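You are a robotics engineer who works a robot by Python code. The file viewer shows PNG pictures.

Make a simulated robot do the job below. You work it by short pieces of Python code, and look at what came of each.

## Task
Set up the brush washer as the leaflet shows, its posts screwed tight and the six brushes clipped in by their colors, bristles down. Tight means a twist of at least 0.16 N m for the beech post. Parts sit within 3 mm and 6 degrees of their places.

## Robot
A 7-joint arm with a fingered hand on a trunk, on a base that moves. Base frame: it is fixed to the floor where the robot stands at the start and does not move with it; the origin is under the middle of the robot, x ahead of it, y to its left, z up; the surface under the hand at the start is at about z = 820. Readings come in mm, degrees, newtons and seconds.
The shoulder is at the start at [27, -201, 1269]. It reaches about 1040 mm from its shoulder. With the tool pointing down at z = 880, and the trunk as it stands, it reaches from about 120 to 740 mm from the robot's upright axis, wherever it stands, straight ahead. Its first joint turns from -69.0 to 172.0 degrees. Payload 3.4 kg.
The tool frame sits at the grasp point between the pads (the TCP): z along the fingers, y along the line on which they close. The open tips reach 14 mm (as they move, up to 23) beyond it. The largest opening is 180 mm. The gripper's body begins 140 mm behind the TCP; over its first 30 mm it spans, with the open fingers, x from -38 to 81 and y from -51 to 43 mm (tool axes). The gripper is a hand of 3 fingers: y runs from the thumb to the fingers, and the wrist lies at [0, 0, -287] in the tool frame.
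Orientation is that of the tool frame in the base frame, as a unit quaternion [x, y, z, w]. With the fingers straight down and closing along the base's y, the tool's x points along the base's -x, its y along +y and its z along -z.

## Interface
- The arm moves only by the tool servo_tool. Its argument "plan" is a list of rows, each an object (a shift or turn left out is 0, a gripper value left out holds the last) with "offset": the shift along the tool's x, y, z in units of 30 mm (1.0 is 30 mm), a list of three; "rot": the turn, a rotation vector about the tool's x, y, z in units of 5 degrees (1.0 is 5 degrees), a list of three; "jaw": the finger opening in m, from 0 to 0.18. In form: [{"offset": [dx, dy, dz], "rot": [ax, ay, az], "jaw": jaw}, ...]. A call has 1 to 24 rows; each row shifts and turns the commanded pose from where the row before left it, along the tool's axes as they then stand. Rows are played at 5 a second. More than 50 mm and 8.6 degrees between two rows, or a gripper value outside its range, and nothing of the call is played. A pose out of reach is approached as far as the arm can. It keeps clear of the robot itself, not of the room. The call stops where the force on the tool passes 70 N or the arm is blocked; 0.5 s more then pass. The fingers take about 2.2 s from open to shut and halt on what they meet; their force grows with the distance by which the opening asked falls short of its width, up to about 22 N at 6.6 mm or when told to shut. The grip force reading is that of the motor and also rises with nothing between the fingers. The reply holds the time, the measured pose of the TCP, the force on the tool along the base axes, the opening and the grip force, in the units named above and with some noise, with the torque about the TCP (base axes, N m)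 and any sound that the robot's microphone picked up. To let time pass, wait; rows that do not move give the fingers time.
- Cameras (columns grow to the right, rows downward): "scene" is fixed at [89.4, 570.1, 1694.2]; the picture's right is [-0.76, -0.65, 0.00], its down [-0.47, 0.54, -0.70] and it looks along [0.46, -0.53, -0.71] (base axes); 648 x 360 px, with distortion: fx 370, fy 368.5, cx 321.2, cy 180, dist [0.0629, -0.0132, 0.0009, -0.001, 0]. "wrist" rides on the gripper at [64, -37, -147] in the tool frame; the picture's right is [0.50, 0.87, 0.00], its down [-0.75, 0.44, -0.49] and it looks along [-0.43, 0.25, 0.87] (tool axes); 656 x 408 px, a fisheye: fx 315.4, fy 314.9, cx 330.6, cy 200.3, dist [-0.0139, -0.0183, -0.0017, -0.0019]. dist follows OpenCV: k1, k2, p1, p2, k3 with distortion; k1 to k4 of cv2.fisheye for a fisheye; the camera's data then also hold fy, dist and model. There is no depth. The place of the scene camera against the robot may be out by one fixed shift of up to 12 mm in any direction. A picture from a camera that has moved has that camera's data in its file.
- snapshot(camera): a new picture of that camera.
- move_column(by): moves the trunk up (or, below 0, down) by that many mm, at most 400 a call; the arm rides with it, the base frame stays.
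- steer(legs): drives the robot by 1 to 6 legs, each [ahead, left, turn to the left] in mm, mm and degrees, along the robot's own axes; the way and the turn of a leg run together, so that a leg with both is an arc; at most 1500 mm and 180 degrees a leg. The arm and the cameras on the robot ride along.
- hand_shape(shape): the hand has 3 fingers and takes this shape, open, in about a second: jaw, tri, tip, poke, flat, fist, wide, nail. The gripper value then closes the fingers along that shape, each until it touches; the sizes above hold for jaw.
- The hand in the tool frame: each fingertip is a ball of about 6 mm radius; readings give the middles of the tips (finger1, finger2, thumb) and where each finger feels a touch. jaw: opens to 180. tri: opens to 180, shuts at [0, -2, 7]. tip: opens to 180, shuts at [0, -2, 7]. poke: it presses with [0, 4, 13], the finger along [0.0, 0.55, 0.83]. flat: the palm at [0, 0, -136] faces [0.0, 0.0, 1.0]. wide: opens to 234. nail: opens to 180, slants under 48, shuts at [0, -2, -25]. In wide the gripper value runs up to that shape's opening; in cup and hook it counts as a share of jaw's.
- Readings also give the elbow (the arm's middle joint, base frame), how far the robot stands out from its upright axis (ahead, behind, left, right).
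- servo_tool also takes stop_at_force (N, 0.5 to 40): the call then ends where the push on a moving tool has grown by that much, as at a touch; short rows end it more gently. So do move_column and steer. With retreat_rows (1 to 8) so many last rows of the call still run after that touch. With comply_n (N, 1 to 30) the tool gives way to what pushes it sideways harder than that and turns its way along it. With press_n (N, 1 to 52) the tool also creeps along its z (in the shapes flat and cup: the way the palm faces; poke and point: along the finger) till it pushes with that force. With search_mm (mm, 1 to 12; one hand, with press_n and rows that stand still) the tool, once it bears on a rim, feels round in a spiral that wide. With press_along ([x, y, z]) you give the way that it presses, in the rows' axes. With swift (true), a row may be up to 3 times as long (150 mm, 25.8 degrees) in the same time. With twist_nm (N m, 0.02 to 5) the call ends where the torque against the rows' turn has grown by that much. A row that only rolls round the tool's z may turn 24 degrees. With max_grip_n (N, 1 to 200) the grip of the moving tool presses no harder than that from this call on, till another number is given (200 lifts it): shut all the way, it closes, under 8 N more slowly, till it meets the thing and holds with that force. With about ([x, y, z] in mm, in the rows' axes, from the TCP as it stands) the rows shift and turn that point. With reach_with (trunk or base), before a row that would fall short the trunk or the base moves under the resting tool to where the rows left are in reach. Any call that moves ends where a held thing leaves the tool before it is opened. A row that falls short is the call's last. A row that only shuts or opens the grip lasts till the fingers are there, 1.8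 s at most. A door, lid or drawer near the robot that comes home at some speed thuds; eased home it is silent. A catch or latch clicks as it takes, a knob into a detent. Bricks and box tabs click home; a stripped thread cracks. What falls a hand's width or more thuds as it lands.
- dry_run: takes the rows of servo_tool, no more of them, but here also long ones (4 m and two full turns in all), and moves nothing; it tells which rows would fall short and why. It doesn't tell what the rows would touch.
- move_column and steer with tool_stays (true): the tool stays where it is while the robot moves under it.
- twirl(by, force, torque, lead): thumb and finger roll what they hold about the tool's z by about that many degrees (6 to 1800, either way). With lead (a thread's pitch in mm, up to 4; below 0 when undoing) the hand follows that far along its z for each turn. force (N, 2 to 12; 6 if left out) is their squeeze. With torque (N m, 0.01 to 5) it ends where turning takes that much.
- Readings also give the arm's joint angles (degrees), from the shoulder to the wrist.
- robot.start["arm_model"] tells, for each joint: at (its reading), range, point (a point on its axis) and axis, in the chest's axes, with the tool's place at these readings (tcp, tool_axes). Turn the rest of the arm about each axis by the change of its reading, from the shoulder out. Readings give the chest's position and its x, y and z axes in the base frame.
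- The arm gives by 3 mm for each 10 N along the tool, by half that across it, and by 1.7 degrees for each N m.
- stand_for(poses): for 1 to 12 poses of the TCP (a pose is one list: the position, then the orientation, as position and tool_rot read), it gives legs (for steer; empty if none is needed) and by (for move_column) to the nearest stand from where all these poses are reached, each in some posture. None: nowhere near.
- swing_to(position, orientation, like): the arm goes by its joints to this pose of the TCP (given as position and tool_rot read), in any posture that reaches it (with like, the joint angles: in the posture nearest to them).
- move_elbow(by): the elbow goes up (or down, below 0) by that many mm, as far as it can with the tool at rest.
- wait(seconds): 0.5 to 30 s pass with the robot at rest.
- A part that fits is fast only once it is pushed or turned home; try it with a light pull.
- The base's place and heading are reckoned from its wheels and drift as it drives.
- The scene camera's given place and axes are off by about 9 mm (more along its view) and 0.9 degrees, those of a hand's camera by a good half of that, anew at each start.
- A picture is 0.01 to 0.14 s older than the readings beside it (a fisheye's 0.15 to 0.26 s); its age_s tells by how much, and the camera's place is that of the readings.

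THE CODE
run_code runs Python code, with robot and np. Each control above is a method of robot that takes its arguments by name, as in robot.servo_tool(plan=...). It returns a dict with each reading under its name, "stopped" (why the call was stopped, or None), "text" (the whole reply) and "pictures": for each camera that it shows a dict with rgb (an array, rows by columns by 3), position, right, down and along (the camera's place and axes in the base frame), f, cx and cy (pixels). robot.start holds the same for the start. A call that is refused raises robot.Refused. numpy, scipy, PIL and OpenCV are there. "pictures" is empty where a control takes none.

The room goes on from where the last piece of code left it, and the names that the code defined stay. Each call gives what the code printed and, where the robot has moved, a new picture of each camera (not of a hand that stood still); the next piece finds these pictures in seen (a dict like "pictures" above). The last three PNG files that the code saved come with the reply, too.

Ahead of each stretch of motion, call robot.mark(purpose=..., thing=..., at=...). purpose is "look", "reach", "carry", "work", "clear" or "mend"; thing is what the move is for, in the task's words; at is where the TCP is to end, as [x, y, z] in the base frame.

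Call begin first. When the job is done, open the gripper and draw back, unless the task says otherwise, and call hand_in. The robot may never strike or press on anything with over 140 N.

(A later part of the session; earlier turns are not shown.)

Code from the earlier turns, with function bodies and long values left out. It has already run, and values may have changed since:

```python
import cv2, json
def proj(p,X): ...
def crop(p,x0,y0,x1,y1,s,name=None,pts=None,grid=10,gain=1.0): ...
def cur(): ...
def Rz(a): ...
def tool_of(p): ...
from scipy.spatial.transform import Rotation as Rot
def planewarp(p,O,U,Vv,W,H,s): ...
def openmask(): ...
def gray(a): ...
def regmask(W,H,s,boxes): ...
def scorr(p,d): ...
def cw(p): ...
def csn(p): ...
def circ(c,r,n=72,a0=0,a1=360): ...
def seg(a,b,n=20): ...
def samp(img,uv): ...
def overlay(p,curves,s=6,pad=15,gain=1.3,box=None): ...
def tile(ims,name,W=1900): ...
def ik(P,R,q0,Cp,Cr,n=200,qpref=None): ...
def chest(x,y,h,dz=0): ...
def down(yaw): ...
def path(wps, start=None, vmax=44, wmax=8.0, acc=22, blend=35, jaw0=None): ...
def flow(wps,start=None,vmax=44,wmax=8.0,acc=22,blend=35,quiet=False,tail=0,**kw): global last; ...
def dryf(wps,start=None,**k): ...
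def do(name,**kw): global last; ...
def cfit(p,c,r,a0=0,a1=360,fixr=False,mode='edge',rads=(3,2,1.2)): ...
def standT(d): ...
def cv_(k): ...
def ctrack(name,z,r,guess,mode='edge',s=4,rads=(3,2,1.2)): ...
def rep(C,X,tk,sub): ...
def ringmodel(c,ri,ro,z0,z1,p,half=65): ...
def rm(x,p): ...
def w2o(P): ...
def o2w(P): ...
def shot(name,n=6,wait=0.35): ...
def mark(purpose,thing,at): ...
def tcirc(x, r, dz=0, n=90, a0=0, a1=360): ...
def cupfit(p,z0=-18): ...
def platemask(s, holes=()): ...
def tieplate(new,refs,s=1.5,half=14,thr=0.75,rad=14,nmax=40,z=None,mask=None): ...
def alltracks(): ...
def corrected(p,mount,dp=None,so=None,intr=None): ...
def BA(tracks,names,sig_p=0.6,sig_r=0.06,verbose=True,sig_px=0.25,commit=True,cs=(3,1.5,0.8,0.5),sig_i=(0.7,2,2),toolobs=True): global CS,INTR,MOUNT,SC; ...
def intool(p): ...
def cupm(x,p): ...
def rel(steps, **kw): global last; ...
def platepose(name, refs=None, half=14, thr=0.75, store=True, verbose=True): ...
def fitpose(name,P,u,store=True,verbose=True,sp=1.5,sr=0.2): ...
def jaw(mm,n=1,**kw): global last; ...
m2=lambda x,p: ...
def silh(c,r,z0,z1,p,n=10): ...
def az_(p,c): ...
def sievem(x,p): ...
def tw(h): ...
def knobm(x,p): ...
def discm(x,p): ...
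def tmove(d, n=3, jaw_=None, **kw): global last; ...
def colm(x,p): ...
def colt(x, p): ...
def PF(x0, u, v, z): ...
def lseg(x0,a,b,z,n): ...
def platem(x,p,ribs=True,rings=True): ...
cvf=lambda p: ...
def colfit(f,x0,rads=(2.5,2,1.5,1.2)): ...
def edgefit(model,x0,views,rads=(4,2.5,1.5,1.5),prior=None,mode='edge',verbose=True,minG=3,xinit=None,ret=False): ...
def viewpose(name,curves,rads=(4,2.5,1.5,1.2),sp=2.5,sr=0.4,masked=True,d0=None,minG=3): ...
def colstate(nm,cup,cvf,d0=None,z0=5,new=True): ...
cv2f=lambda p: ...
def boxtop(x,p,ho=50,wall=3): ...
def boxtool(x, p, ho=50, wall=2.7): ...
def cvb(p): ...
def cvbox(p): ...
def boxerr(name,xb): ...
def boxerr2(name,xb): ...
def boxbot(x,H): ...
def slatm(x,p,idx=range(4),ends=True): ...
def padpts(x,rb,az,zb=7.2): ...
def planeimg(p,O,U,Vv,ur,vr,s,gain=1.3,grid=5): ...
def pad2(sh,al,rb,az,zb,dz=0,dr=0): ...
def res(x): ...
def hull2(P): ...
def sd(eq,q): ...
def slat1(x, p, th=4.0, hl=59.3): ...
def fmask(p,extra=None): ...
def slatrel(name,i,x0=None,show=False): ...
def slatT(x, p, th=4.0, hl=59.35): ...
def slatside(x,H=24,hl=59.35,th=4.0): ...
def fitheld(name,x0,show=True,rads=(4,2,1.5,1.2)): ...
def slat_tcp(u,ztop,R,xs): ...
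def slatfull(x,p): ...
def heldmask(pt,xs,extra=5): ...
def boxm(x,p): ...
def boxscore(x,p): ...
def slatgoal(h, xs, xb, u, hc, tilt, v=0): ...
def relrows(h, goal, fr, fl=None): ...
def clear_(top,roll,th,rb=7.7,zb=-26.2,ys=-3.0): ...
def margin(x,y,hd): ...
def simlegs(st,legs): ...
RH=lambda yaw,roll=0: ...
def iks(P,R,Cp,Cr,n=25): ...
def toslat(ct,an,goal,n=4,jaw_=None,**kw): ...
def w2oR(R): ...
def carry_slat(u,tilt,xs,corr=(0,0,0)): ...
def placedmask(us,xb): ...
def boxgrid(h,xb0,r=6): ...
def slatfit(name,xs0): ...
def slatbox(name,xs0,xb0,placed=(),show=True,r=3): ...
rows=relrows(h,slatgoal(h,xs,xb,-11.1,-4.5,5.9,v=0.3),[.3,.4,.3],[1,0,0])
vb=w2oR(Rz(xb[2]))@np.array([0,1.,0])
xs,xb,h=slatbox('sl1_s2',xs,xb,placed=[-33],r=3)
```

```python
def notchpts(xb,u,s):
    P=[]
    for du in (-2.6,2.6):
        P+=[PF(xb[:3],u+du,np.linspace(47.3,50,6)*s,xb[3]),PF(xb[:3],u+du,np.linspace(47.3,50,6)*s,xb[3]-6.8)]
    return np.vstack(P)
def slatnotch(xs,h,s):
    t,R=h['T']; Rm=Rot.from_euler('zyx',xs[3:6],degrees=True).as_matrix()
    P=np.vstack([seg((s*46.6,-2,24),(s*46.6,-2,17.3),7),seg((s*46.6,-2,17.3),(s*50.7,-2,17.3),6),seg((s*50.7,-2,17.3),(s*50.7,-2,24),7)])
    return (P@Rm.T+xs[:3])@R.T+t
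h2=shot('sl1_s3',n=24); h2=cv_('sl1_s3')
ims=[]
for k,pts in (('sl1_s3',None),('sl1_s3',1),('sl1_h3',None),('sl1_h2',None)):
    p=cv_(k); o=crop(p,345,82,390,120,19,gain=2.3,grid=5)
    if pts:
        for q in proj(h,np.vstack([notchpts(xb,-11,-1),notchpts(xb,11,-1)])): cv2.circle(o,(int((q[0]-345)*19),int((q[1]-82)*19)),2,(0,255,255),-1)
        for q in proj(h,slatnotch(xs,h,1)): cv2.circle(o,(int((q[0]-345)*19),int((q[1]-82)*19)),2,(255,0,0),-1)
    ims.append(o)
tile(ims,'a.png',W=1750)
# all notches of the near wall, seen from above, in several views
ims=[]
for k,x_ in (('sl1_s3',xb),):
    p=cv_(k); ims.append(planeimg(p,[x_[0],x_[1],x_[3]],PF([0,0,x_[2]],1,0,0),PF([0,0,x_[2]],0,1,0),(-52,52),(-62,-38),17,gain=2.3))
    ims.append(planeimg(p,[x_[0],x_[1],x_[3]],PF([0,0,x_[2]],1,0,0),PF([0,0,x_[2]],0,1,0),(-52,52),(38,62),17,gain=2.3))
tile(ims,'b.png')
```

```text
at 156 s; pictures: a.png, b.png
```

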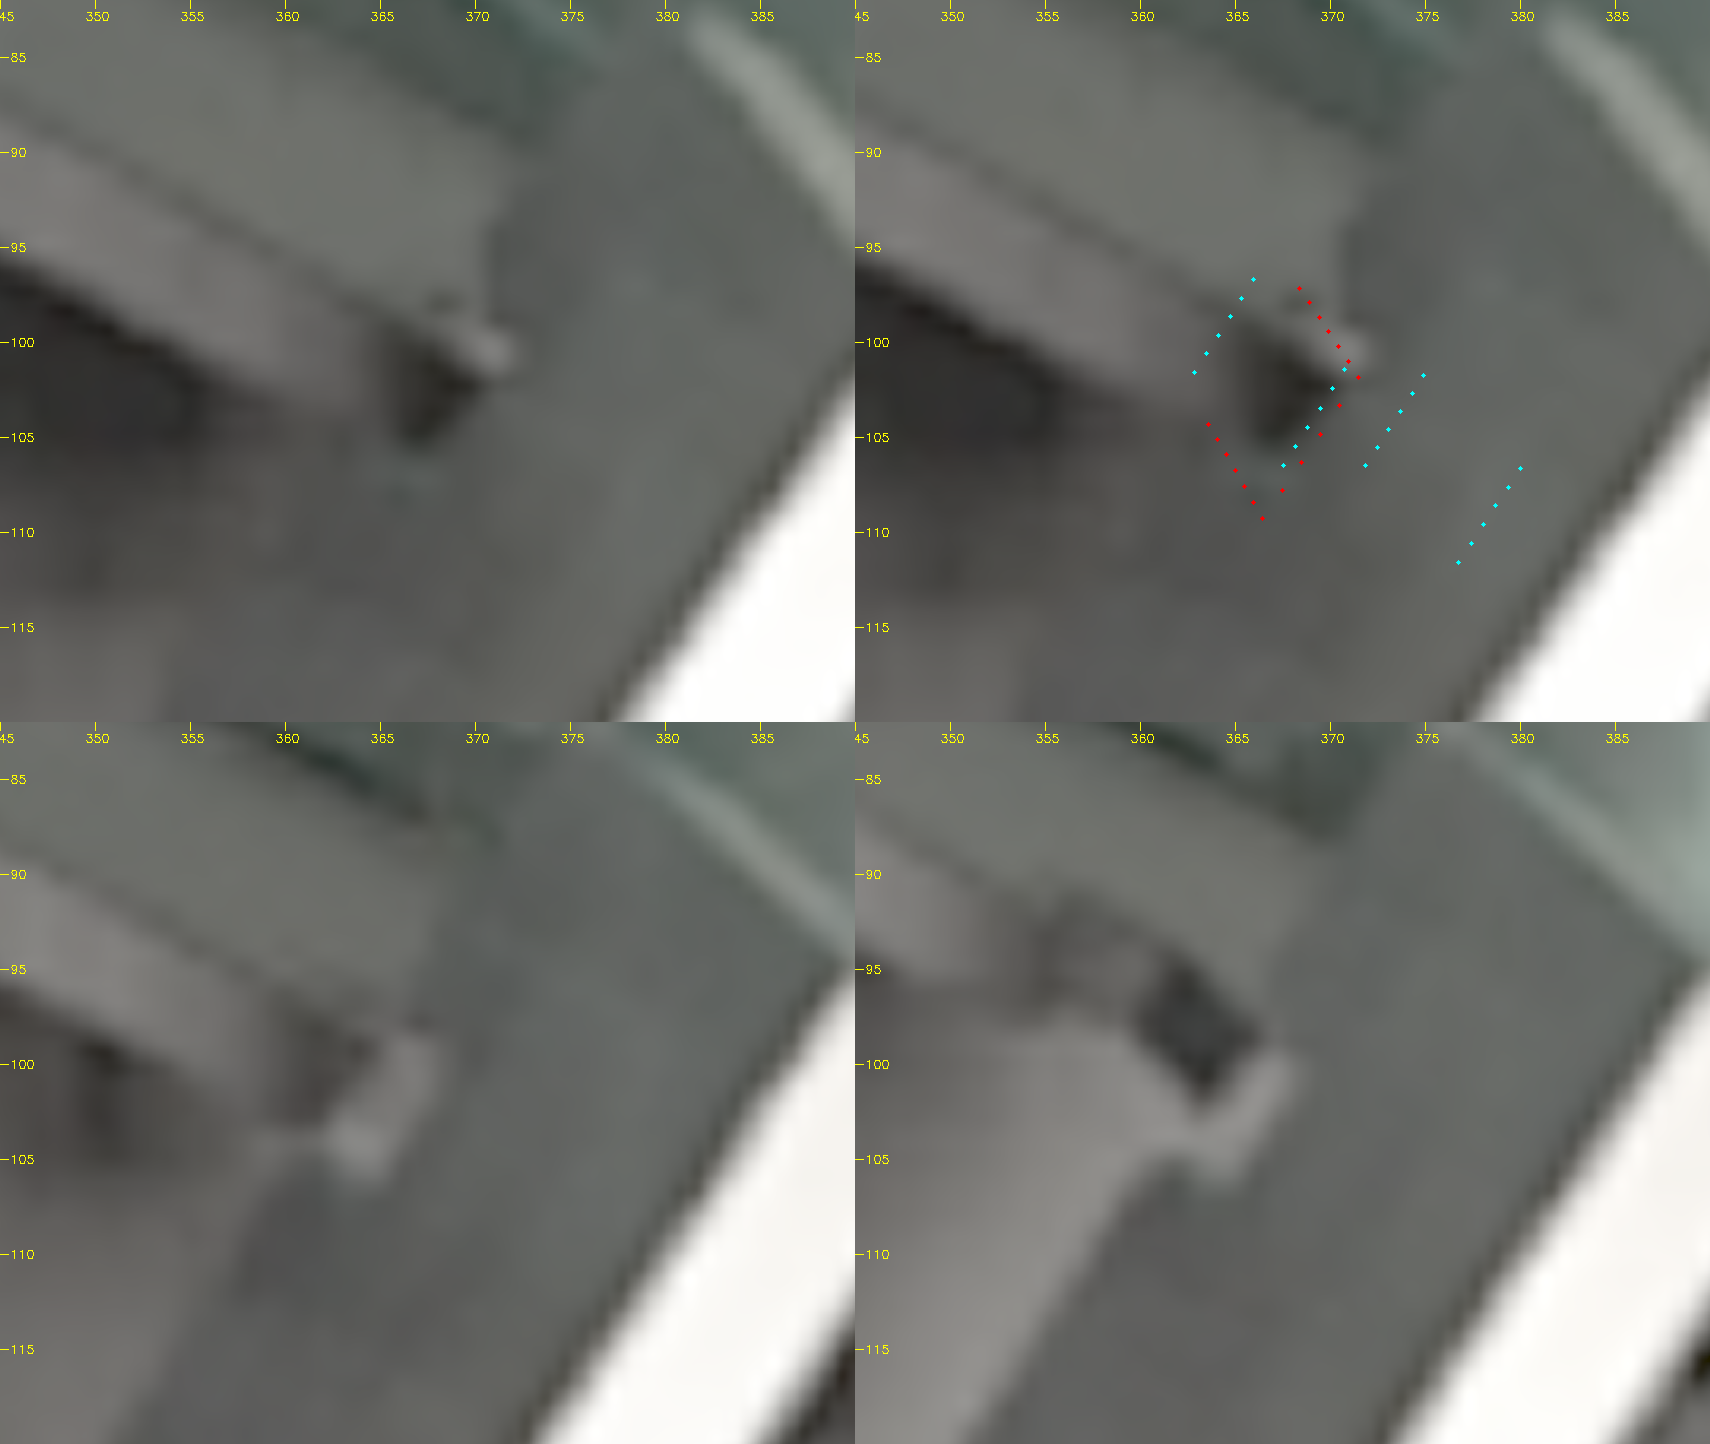

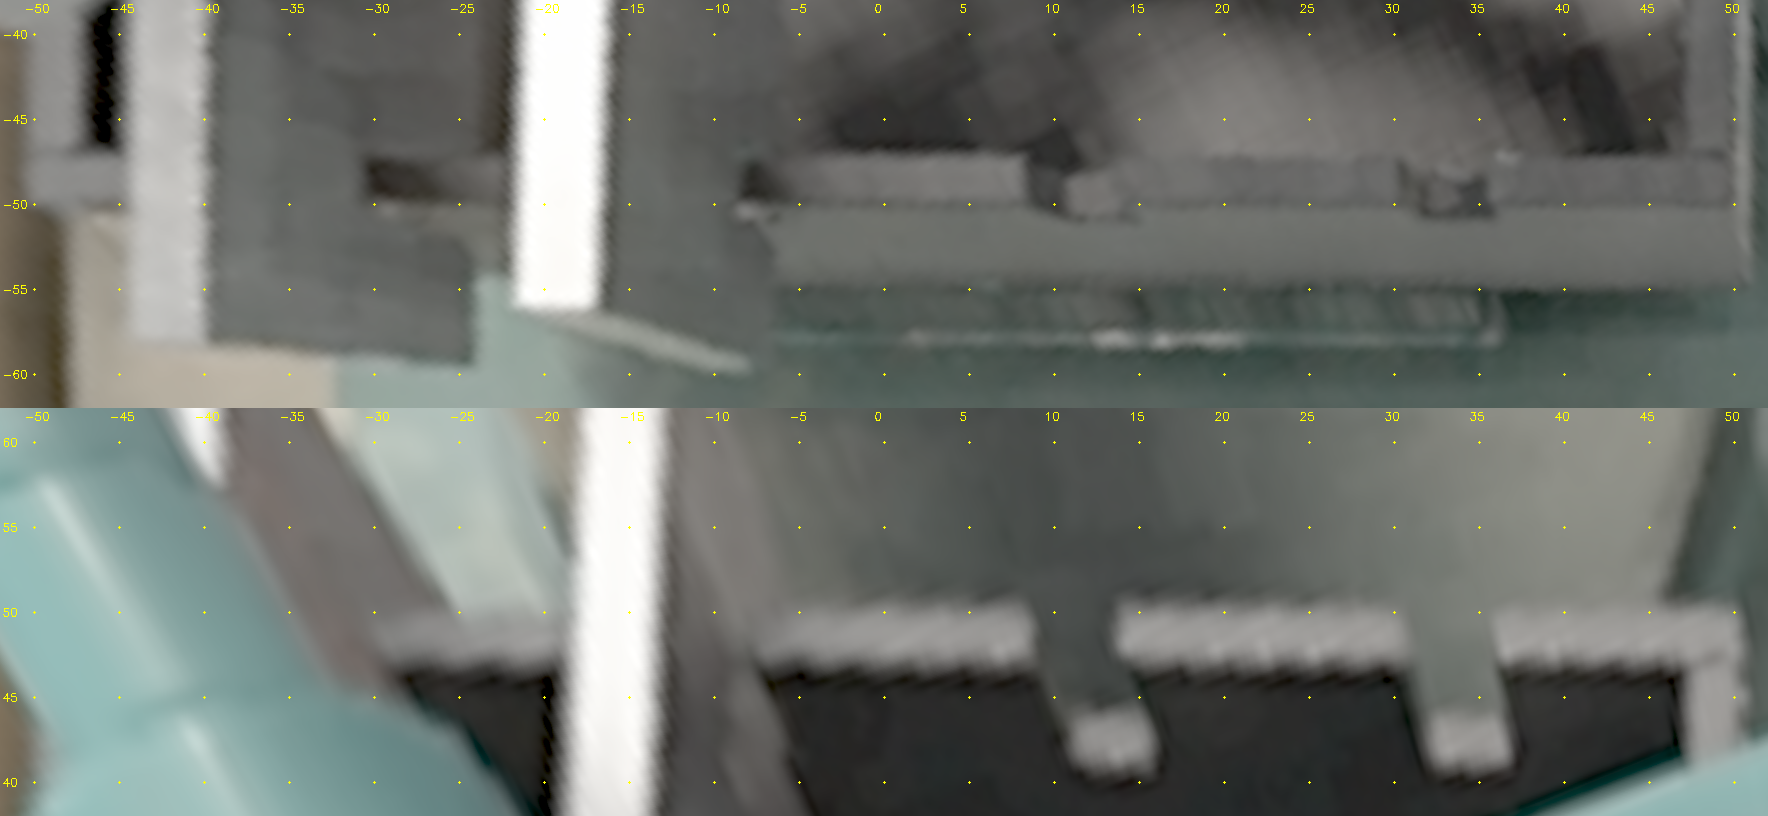

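```python
ub=w2oR(Rz(xb[2]))@np.array([1,0.,0])
rel([tuple(0.3*ub-0.4*vb+[0,0,1.6]),tuple(0.35*ub-0.4*vb),(0,0,-1.6),(0,0,-1.4)],stop_at_force=5)
h=shot('sl1_s4',n=10); xs,xb,h=slatbox('sl1_s4',xs,xb,placed=[-33],r=3)
```

```text
t 157.2 stopped: None | pos [732.1, -434.2, 874.1] z [-0.247  0.03  -0.968] y [-0.964  0.094  0.249] F [-2.1, 1.2, 4.6] T [-0.06, -0.03, -0.02] open 4.1 gf 9.1
   q [63.4, 78.5, -74.5, 48.1, -82.5, 91.1, 13.4] tips [[5.1, 4.4, -25.9], [-3.5, 4.4, -25.8], [0.5, -8.0, -25.7]]
    {'touch': [None, [-1.7, 2.3, -24.0], [0.4, -5.3, -25.5]], "joints allow a turn about the tool's z of": [160.0, -180.0]}
slat in hand [ -0.82  -2.08 -25.57  -0.56   4.04   8.19]
box [ 743.19 -445.89   -5.73  886.25] score 924.9
ceilings in box frame [-10.69 -47.83  -0.85] [-11.55  49.29  -6.78] tilt 6.3
at 157 s; pictures: scene, wrist, a.png
```

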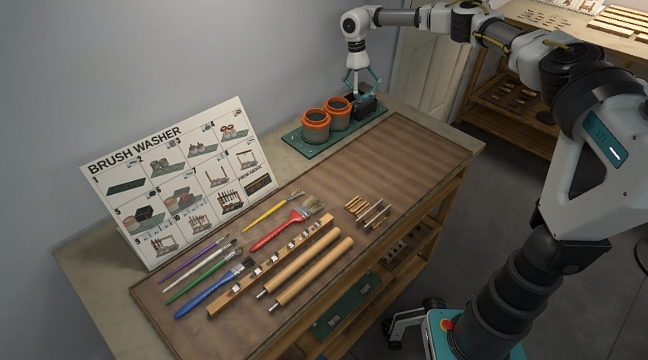

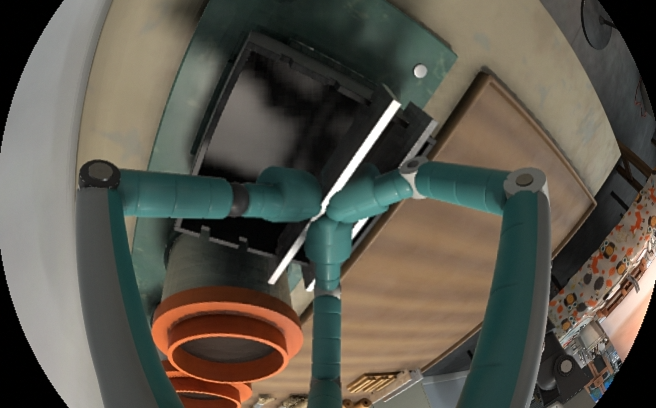

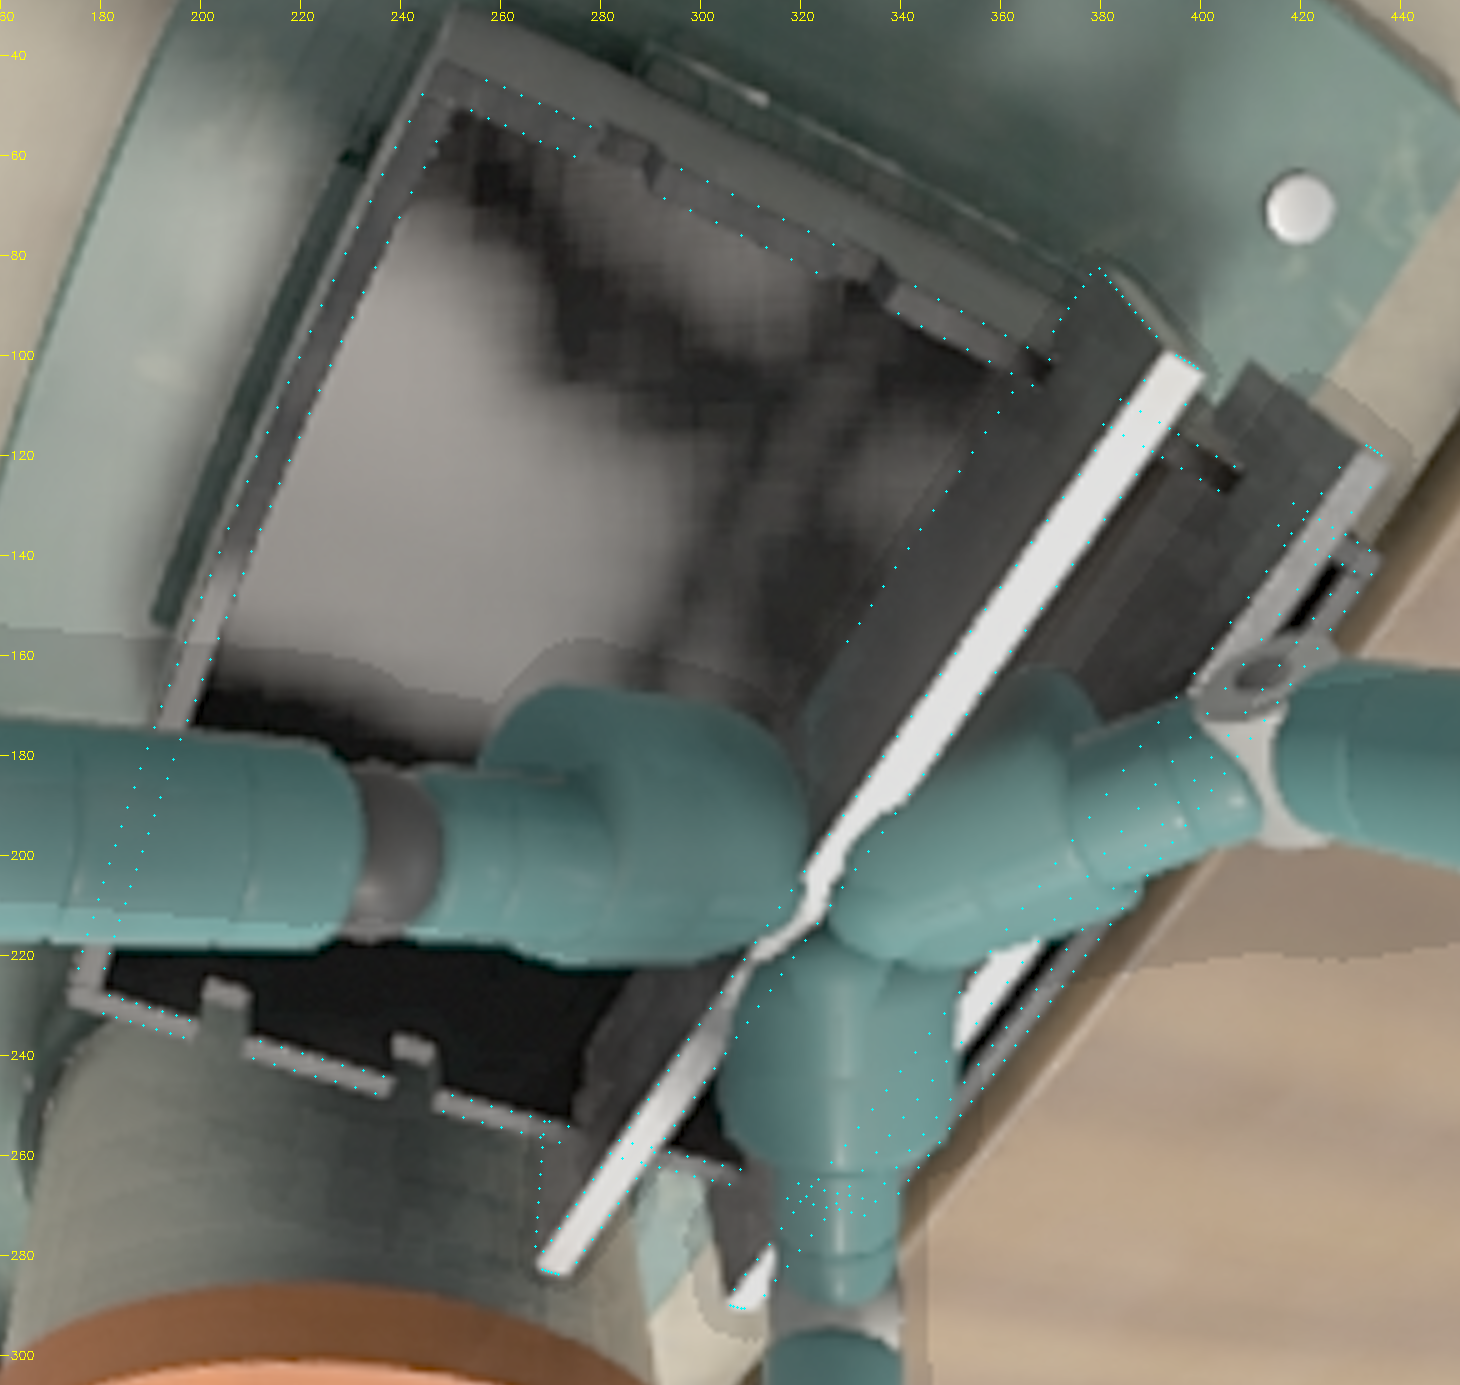

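```python
rel([(0,0,1.0,15),(0,0,1.0,15),(0,0,0)])
h=shot('sl1_r',n=10)
xs_,xb,h=slatbox('sl1_r',np.array([0,-1.5,-20.5,-0.3,1,12]),xb,placed=[-33],r=3)
```

```text
t 158.4 stopped: None | pos [731.1, -434.9, 872.2] z [-0.25   0.031 -0.968] y [-0.963  0.094  0.252] F [0.6, -0.4, -0.4] T [0.04, 0.03, -0.01] open 14.4 gf 0.1
   q [63.1, 78.5, -74.5, 48.0, -82.3, 90.9, 13.4] tips [[9.6, 6.6, -26.0], [-10.2, 7.0, -24.8], [0.3, -12.8, -26.3]]
    {"joints allow a turn about the tool's z of": [160.0, -180.0]}
slat in hand [ -1.04  -2.03 -19.04   0.94   0.64   7.42]
box [ 743.14 -447.65   -5.68  886.91] score 911.0
ceilings in box frame [-14.32 -47.54 -12.97] [-11.96  49.74 -13.46] tilt 7.0
at 159 s; pictures: scene, wrist, a.png
```

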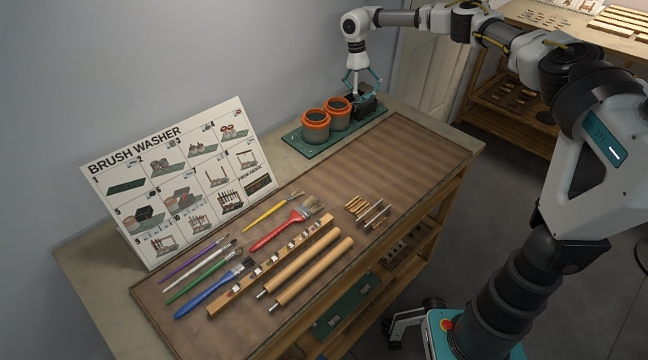

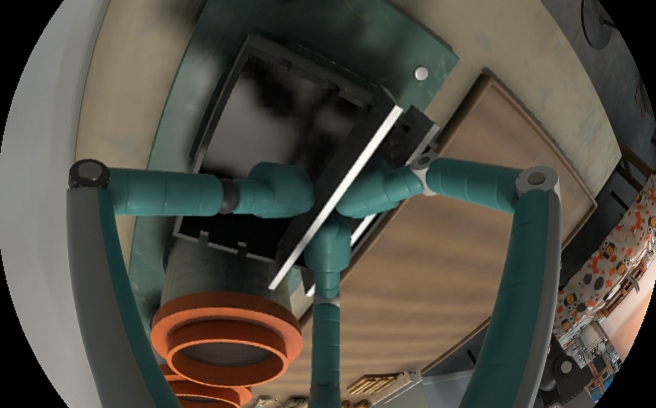

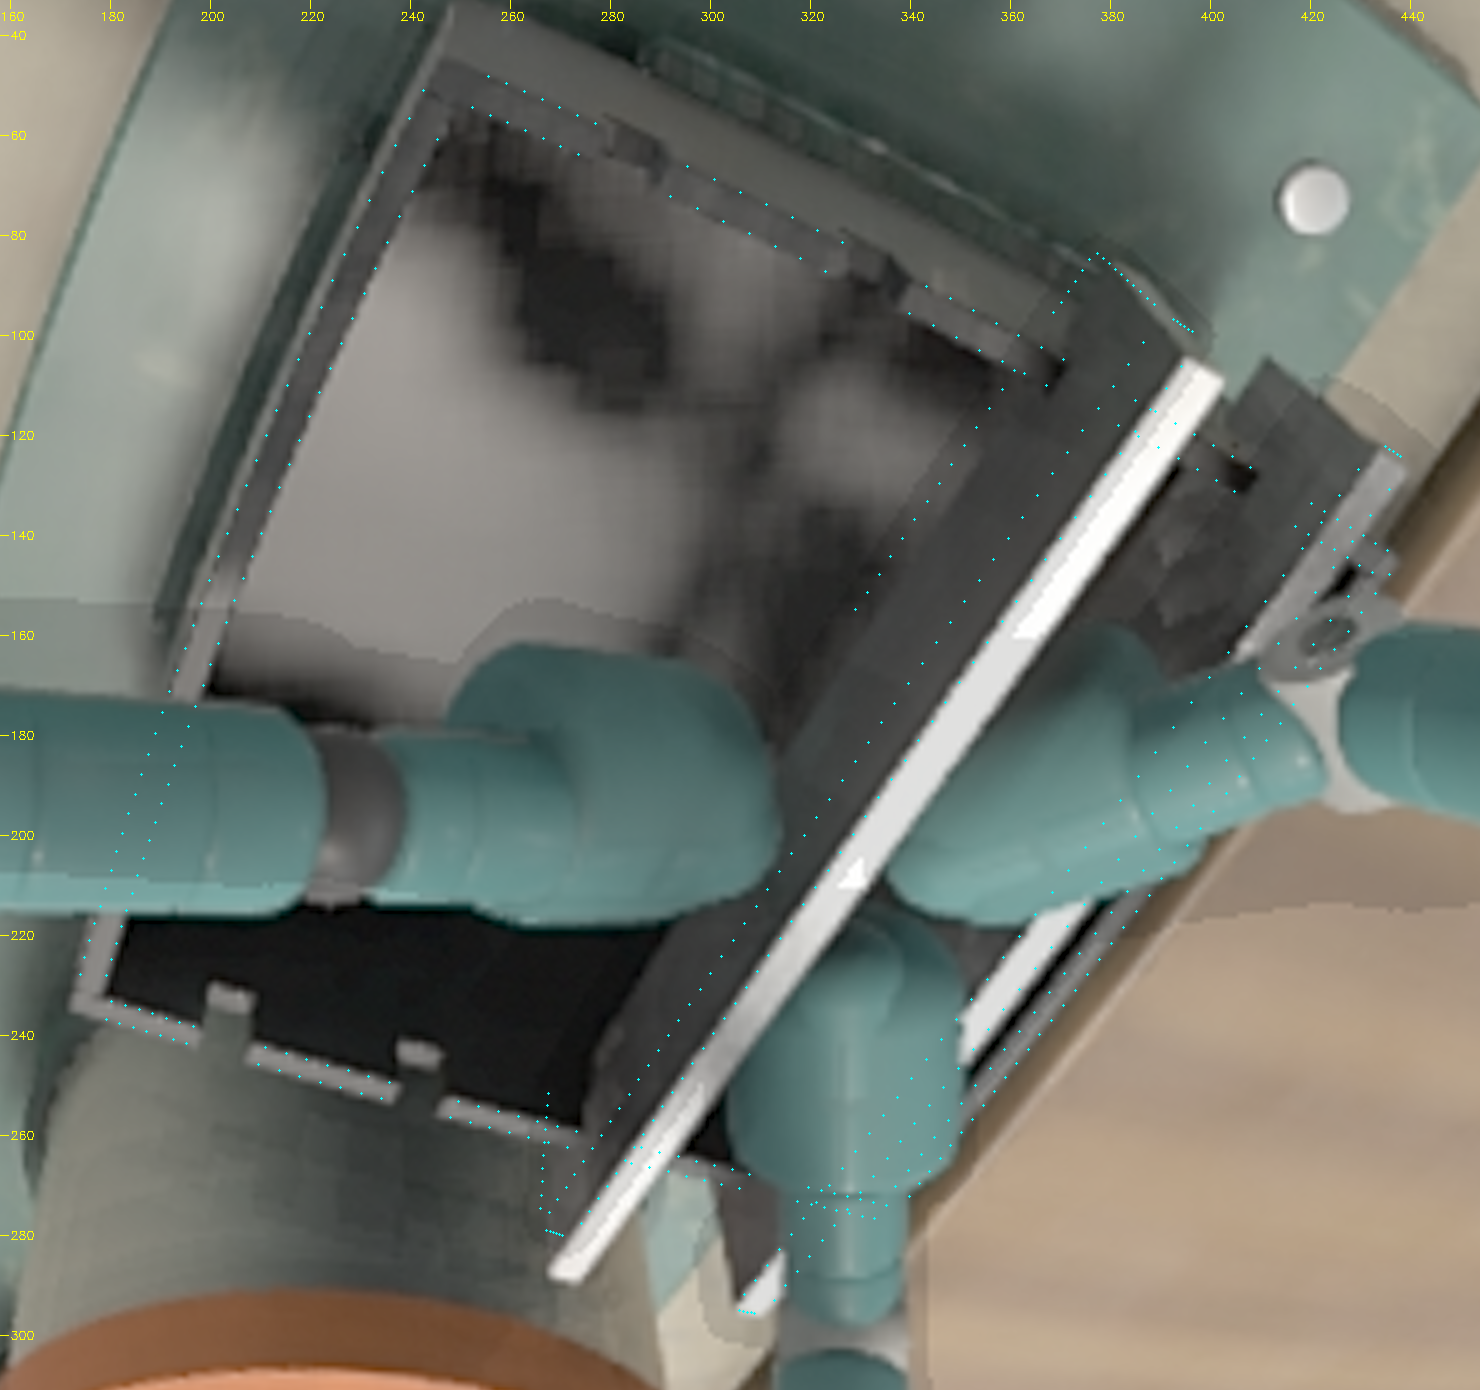

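```python
xs_,xb,h=slatbox('sl1_r',xs+[0,0.5,-2.5,0,0,1],xb,placed=[-33],r=3)
t,R=h['T']; Rm=Rot.from_euler('zyx',xs_[3:6],degrees=True).as_matrix()
O=t+R@(xs_[:3]+Rm@[0,-2,0]); U=R@Rm@[-1,0,0]; Vv=R@Rm@[0,0,-1]
a=planeimg(h,O,U,Vv,(-65,-30),(-32,3),22,gain=2.4); b=planeimg(h,O,U,Vv,(30,65),(-32,3),22,gain=2.4)
# the free slat's notches, seen against the tray
p=cv_('sl1_c'); x_=np.array([-0.6,-2.54,-25.33,0.1,0.46,4.42]); t2,R2=p['T']; Rm2=Rot.from_euler('zyx',x_[3:6],degrees=True).as_matrix()
O=t2+R2@(x_[:3]+Rm2@[0,-2,0]); U=R2@Rm2@[-1,0,0]; Vv=R2@Rm2@[0,0,-1]
c=planeimg(p,O,U,Vv,(-65,-30),(-32,3),22,gain=1.6); d=planeimg(p,O,U,Vv,(30,65),(-32,3),22,gain=1.2)
tile([a,b,c,d],'b.png',W=1700)
```

```text
slat in hand [ -1.9   -0.82 -28.08  -0.64   3.8    9.79]
box [ 743.15 -447.62   -5.7   886.86] score 910.4
ceilings in box frame [-10.99 -47.7   -1.38] [-11.72  49.44  -6.93] tilt 4.7
at 159 s; pictures: a.png, b.png
```

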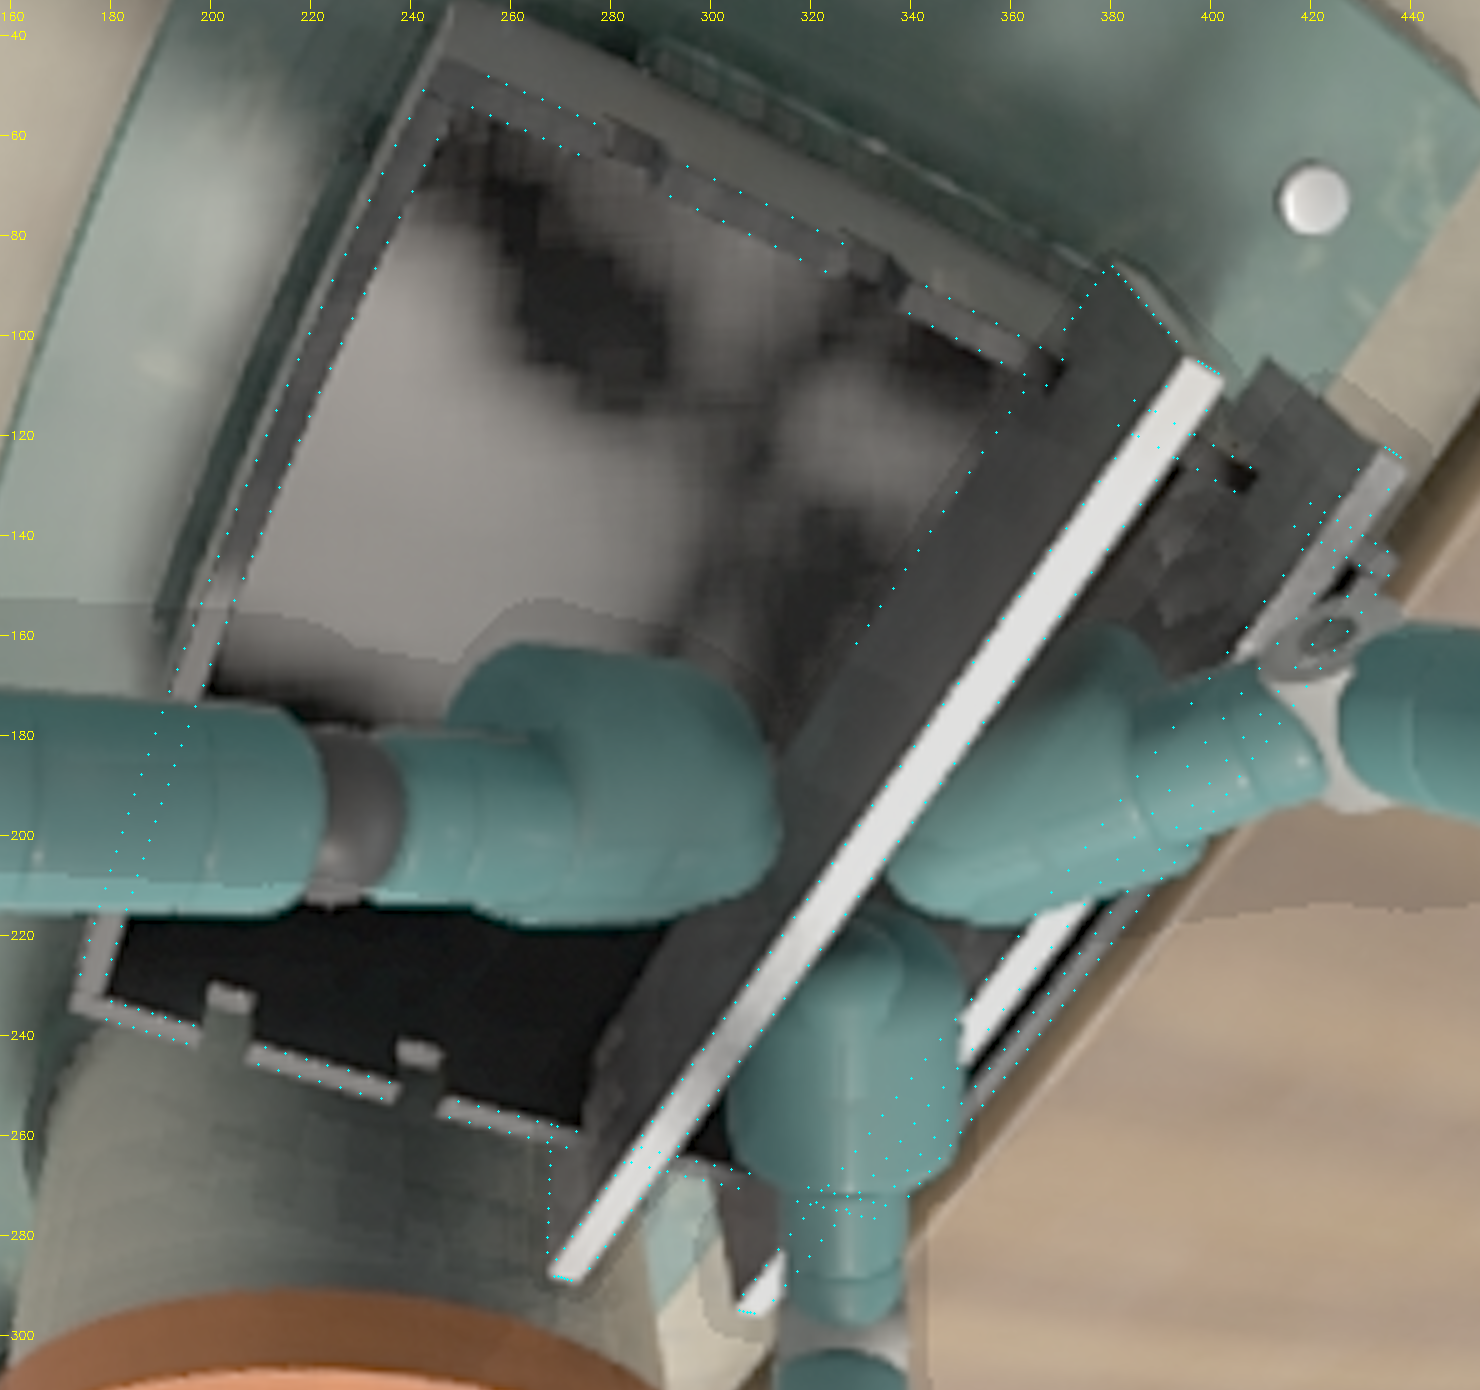

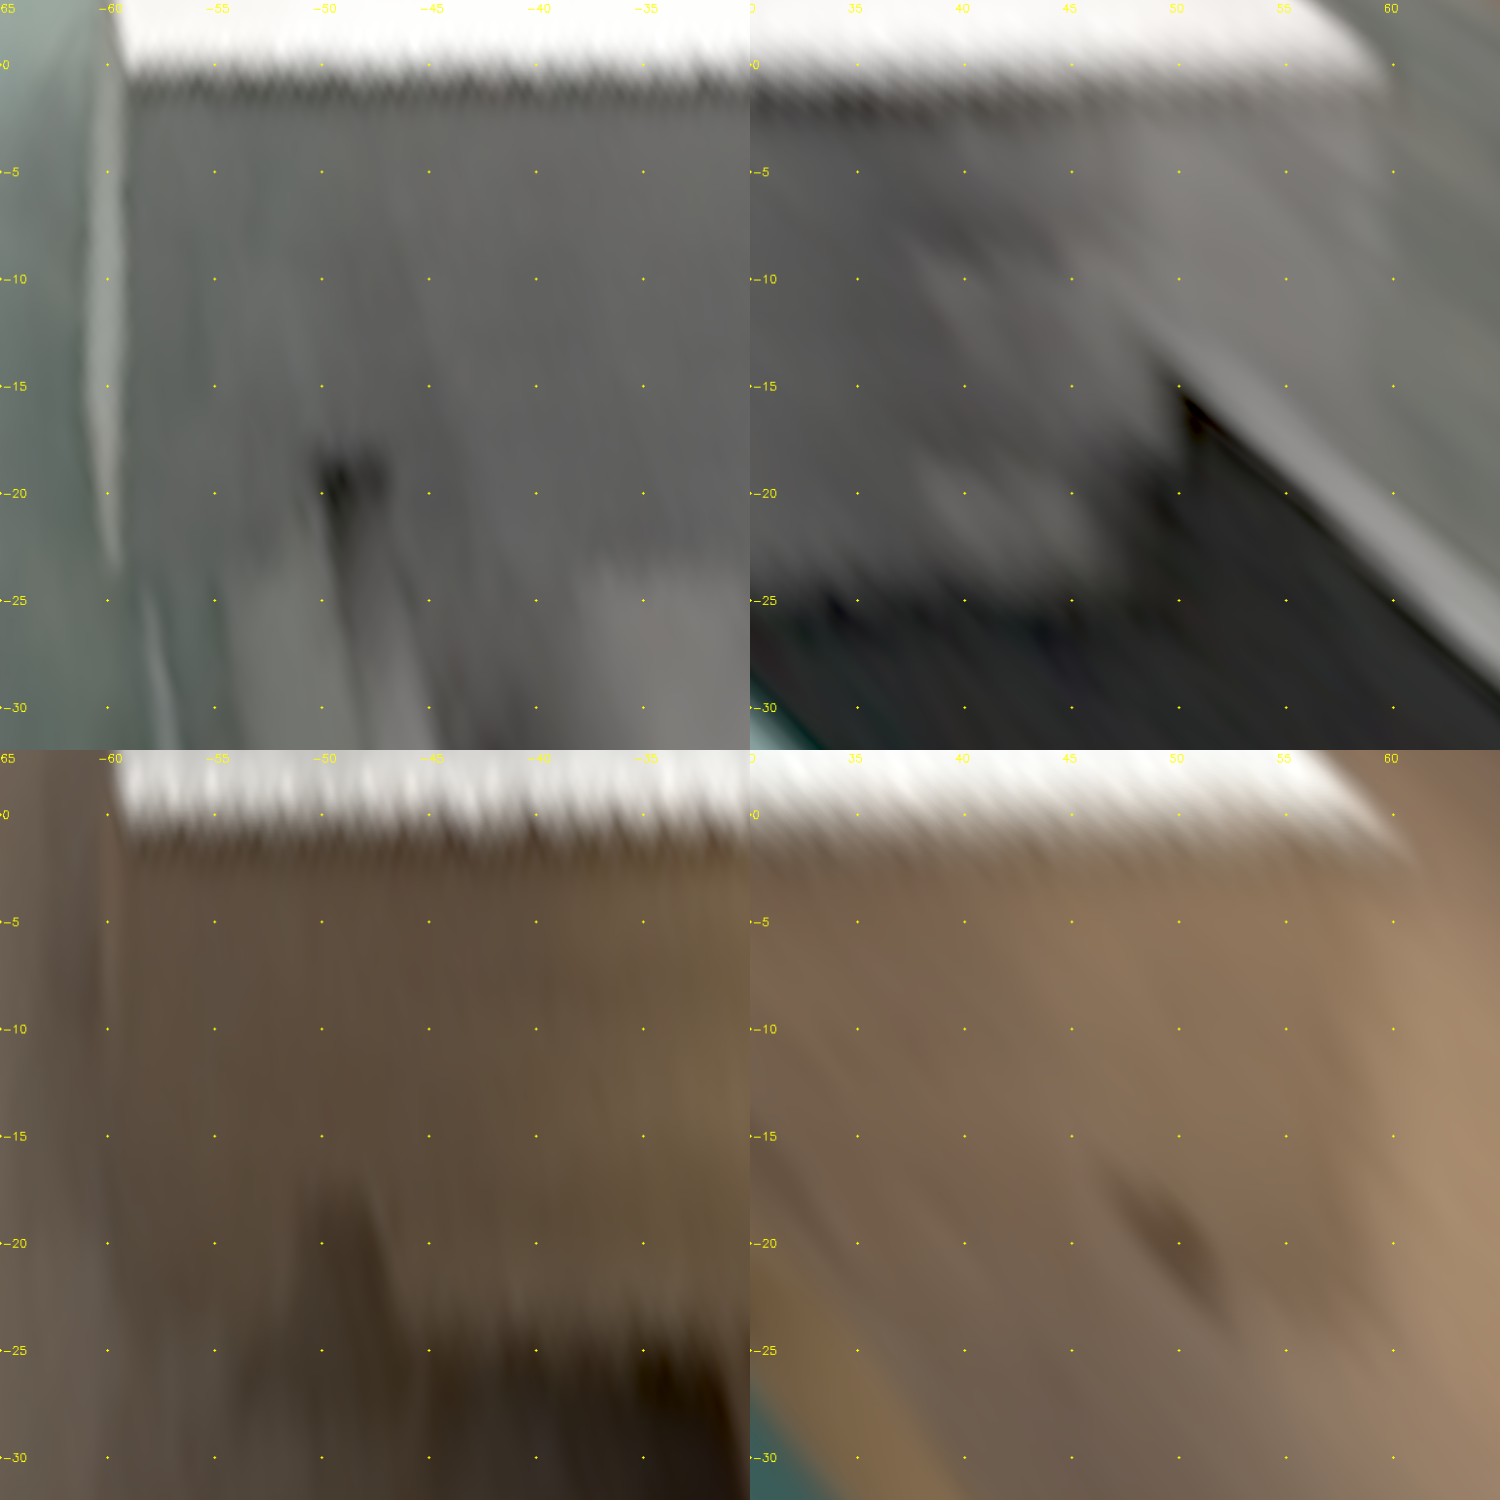

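```python
mark('mend','slat',cur()[0]+[-2.5,0,-1])
R=cur()[1]
rows=[{'offset':(R.T@(-1.4*ub+[0,0,1.2])/30).tolist(),'rot':[0,0,0.5/5]},{'offset':(R.T@(-1.0*ub+[0,0,0.6])/30).tolist(),'rot':[0,0,0.4/5]},{'jaw':0.005},{}]
do('servo_tool',plan=rows,max_grip_n=7)
h=shot('sl1_m',n=12)
xs,xb,h=slatbox('sl1_m',np.array([-1.5,-2.2,-26,-0.4,2.5,10]),xb,placed=[-33],r=3)
```

```text
t 160.8 stopped: None | pos [728.6, -434.8, 873.9] z [-0.255  0.031 -0.966] y [-0.959  0.116  0.257] F [-0.2, -0.3, 0.0] T [-0.02, 0.0, 0.0] open 6.6 gf 4.3
   q [63.3, 78.6, -74.5, 48.5, -82.4, 91.5, 14.9] tips [[5.2, 4.1, -25.9], [-6.0, 4.2, -27.0], [-0.1, -9.4, -26.2]]
    {'mean force': [0.0, -0.09, -0.04], 'touch': [[3.0, 0.9, -25.3], [-3.2, 2.1, -24.9], [0.2, -5.7, -24.3]], "joints allow a turn about the tool's z of": [150.0, -180.0]}
slat in hand [ -1.14  -2.2  -27.12   0.71   2.71   6.49]
box [ 743.66 -446.43   -5.88  885.85] score 891.3
ceilings in box frame [-14.82 -47.76  -0.54] [-11.69  49.38  -5.19] tilt 8.5
at 161 s; pictures: scene, wrist, a.png
```

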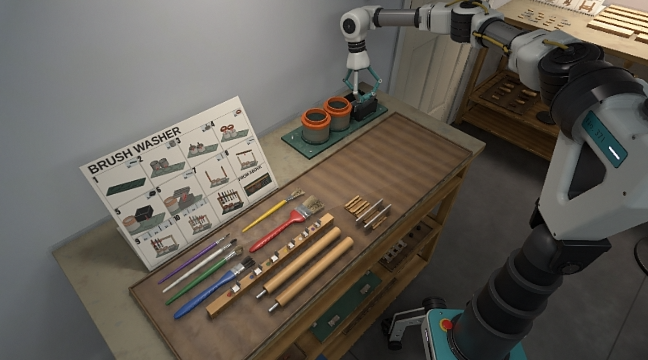

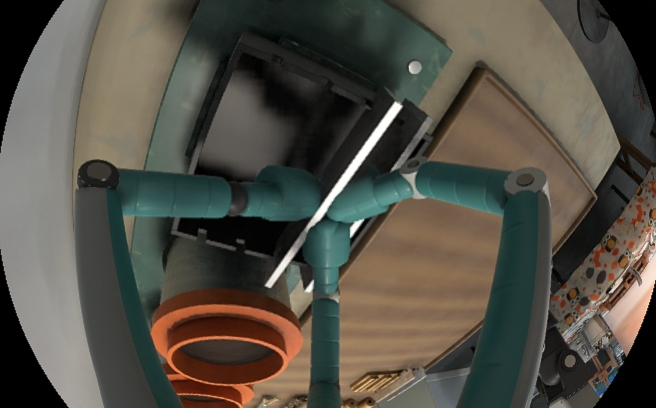

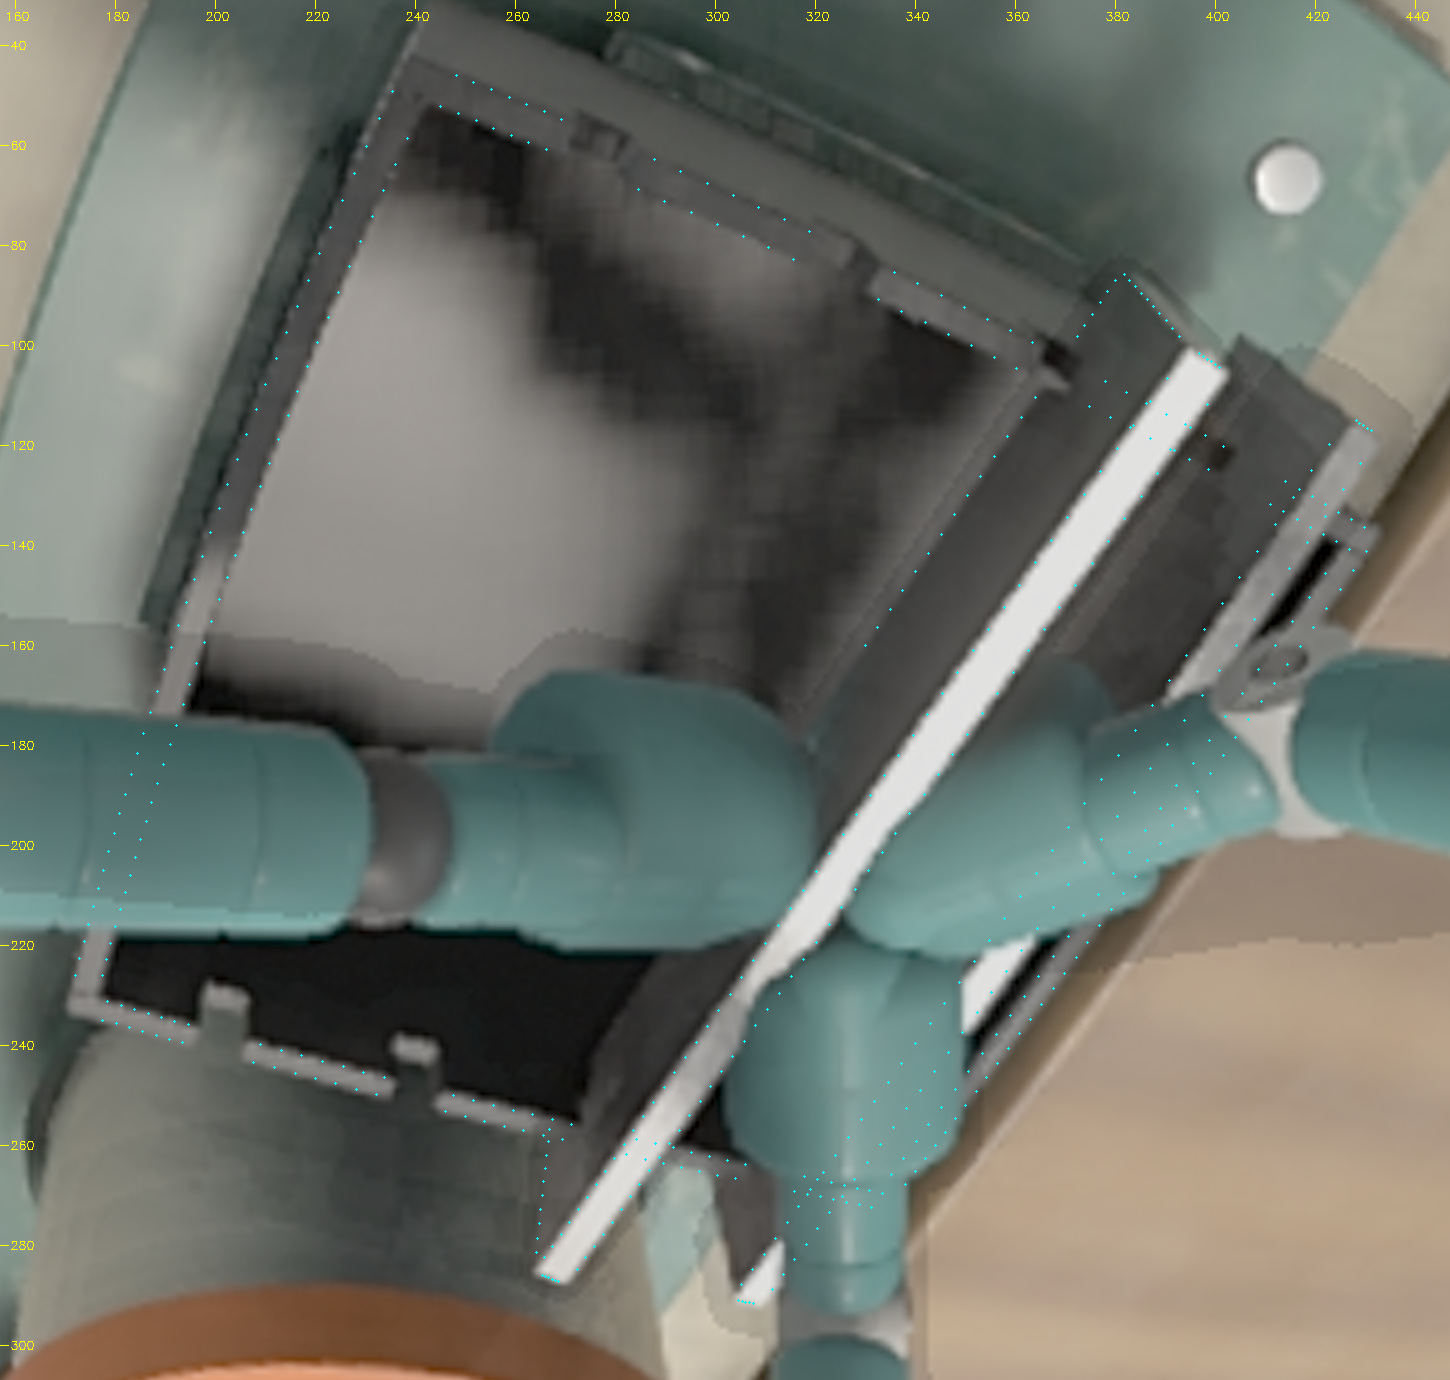

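```python
t,R=h['T']; Rm=Rot.from_euler('zyx',xs[3:6],degrees=True).as_matrix()
piv=xs[:3]+Rm@np.array([-48.65,0,17.3]); up_t=R.T@np.array([0,0,1.])
rows=[{'rot':(up_t*a/5).tolist()} for a in (0.45,0.4,0.3,0.25,0.2,0.15,0.1)]+[{},{}]
do('servo_tool',plan=rows,about=piv.tolist(),press_n=1.5,press_along=(-up_t).tolist())
h=shot('sl1_m2',n=12)
xs,xb,h=slatbox('sl1_m2',xs+[0,0,0,0,-1,0],xb,placed=[-33],r=3)
```

```text
t 162.7 stopped: None | pos [730.5, -433.7, 871.2] z [-0.248  0.018 -0.969] y [-0.965  0.083  0.248] F [-0.7, 0.2, 0.2] T [-0.02, -0.03, 0.0] open 6.1 gf 2.9
   q [63.4, 78.4, -74.5, 48.4, -83.2, 91.4, 13.3] tips [[6.2, 4.2, -26.1], [-6.1, 4.5, -26.2], [0.1, -9.0, -25.3]]
    {'mean force': [-0.26, -0.32, 0.48], 'touch': [[5.1, 0.6, -25.9], [-6.2, -0.3, -25.4], [-0.4, -4.8, -24.8]], "joints allow a turn about the tool's z of": [160.0, -180.0]}
slat in hand [ -0.99  -2.21 -26.74   0.63   1.21   5.79]
box [ 743.   -446.67   -5.74  885.87] score 937.2
ceilings in box frame [-11.91 -47.89  -3.86] [-11.75  49.37  -6.39] tilt 8.8
at 163 s; pictures: scene, wrist, a.png
```

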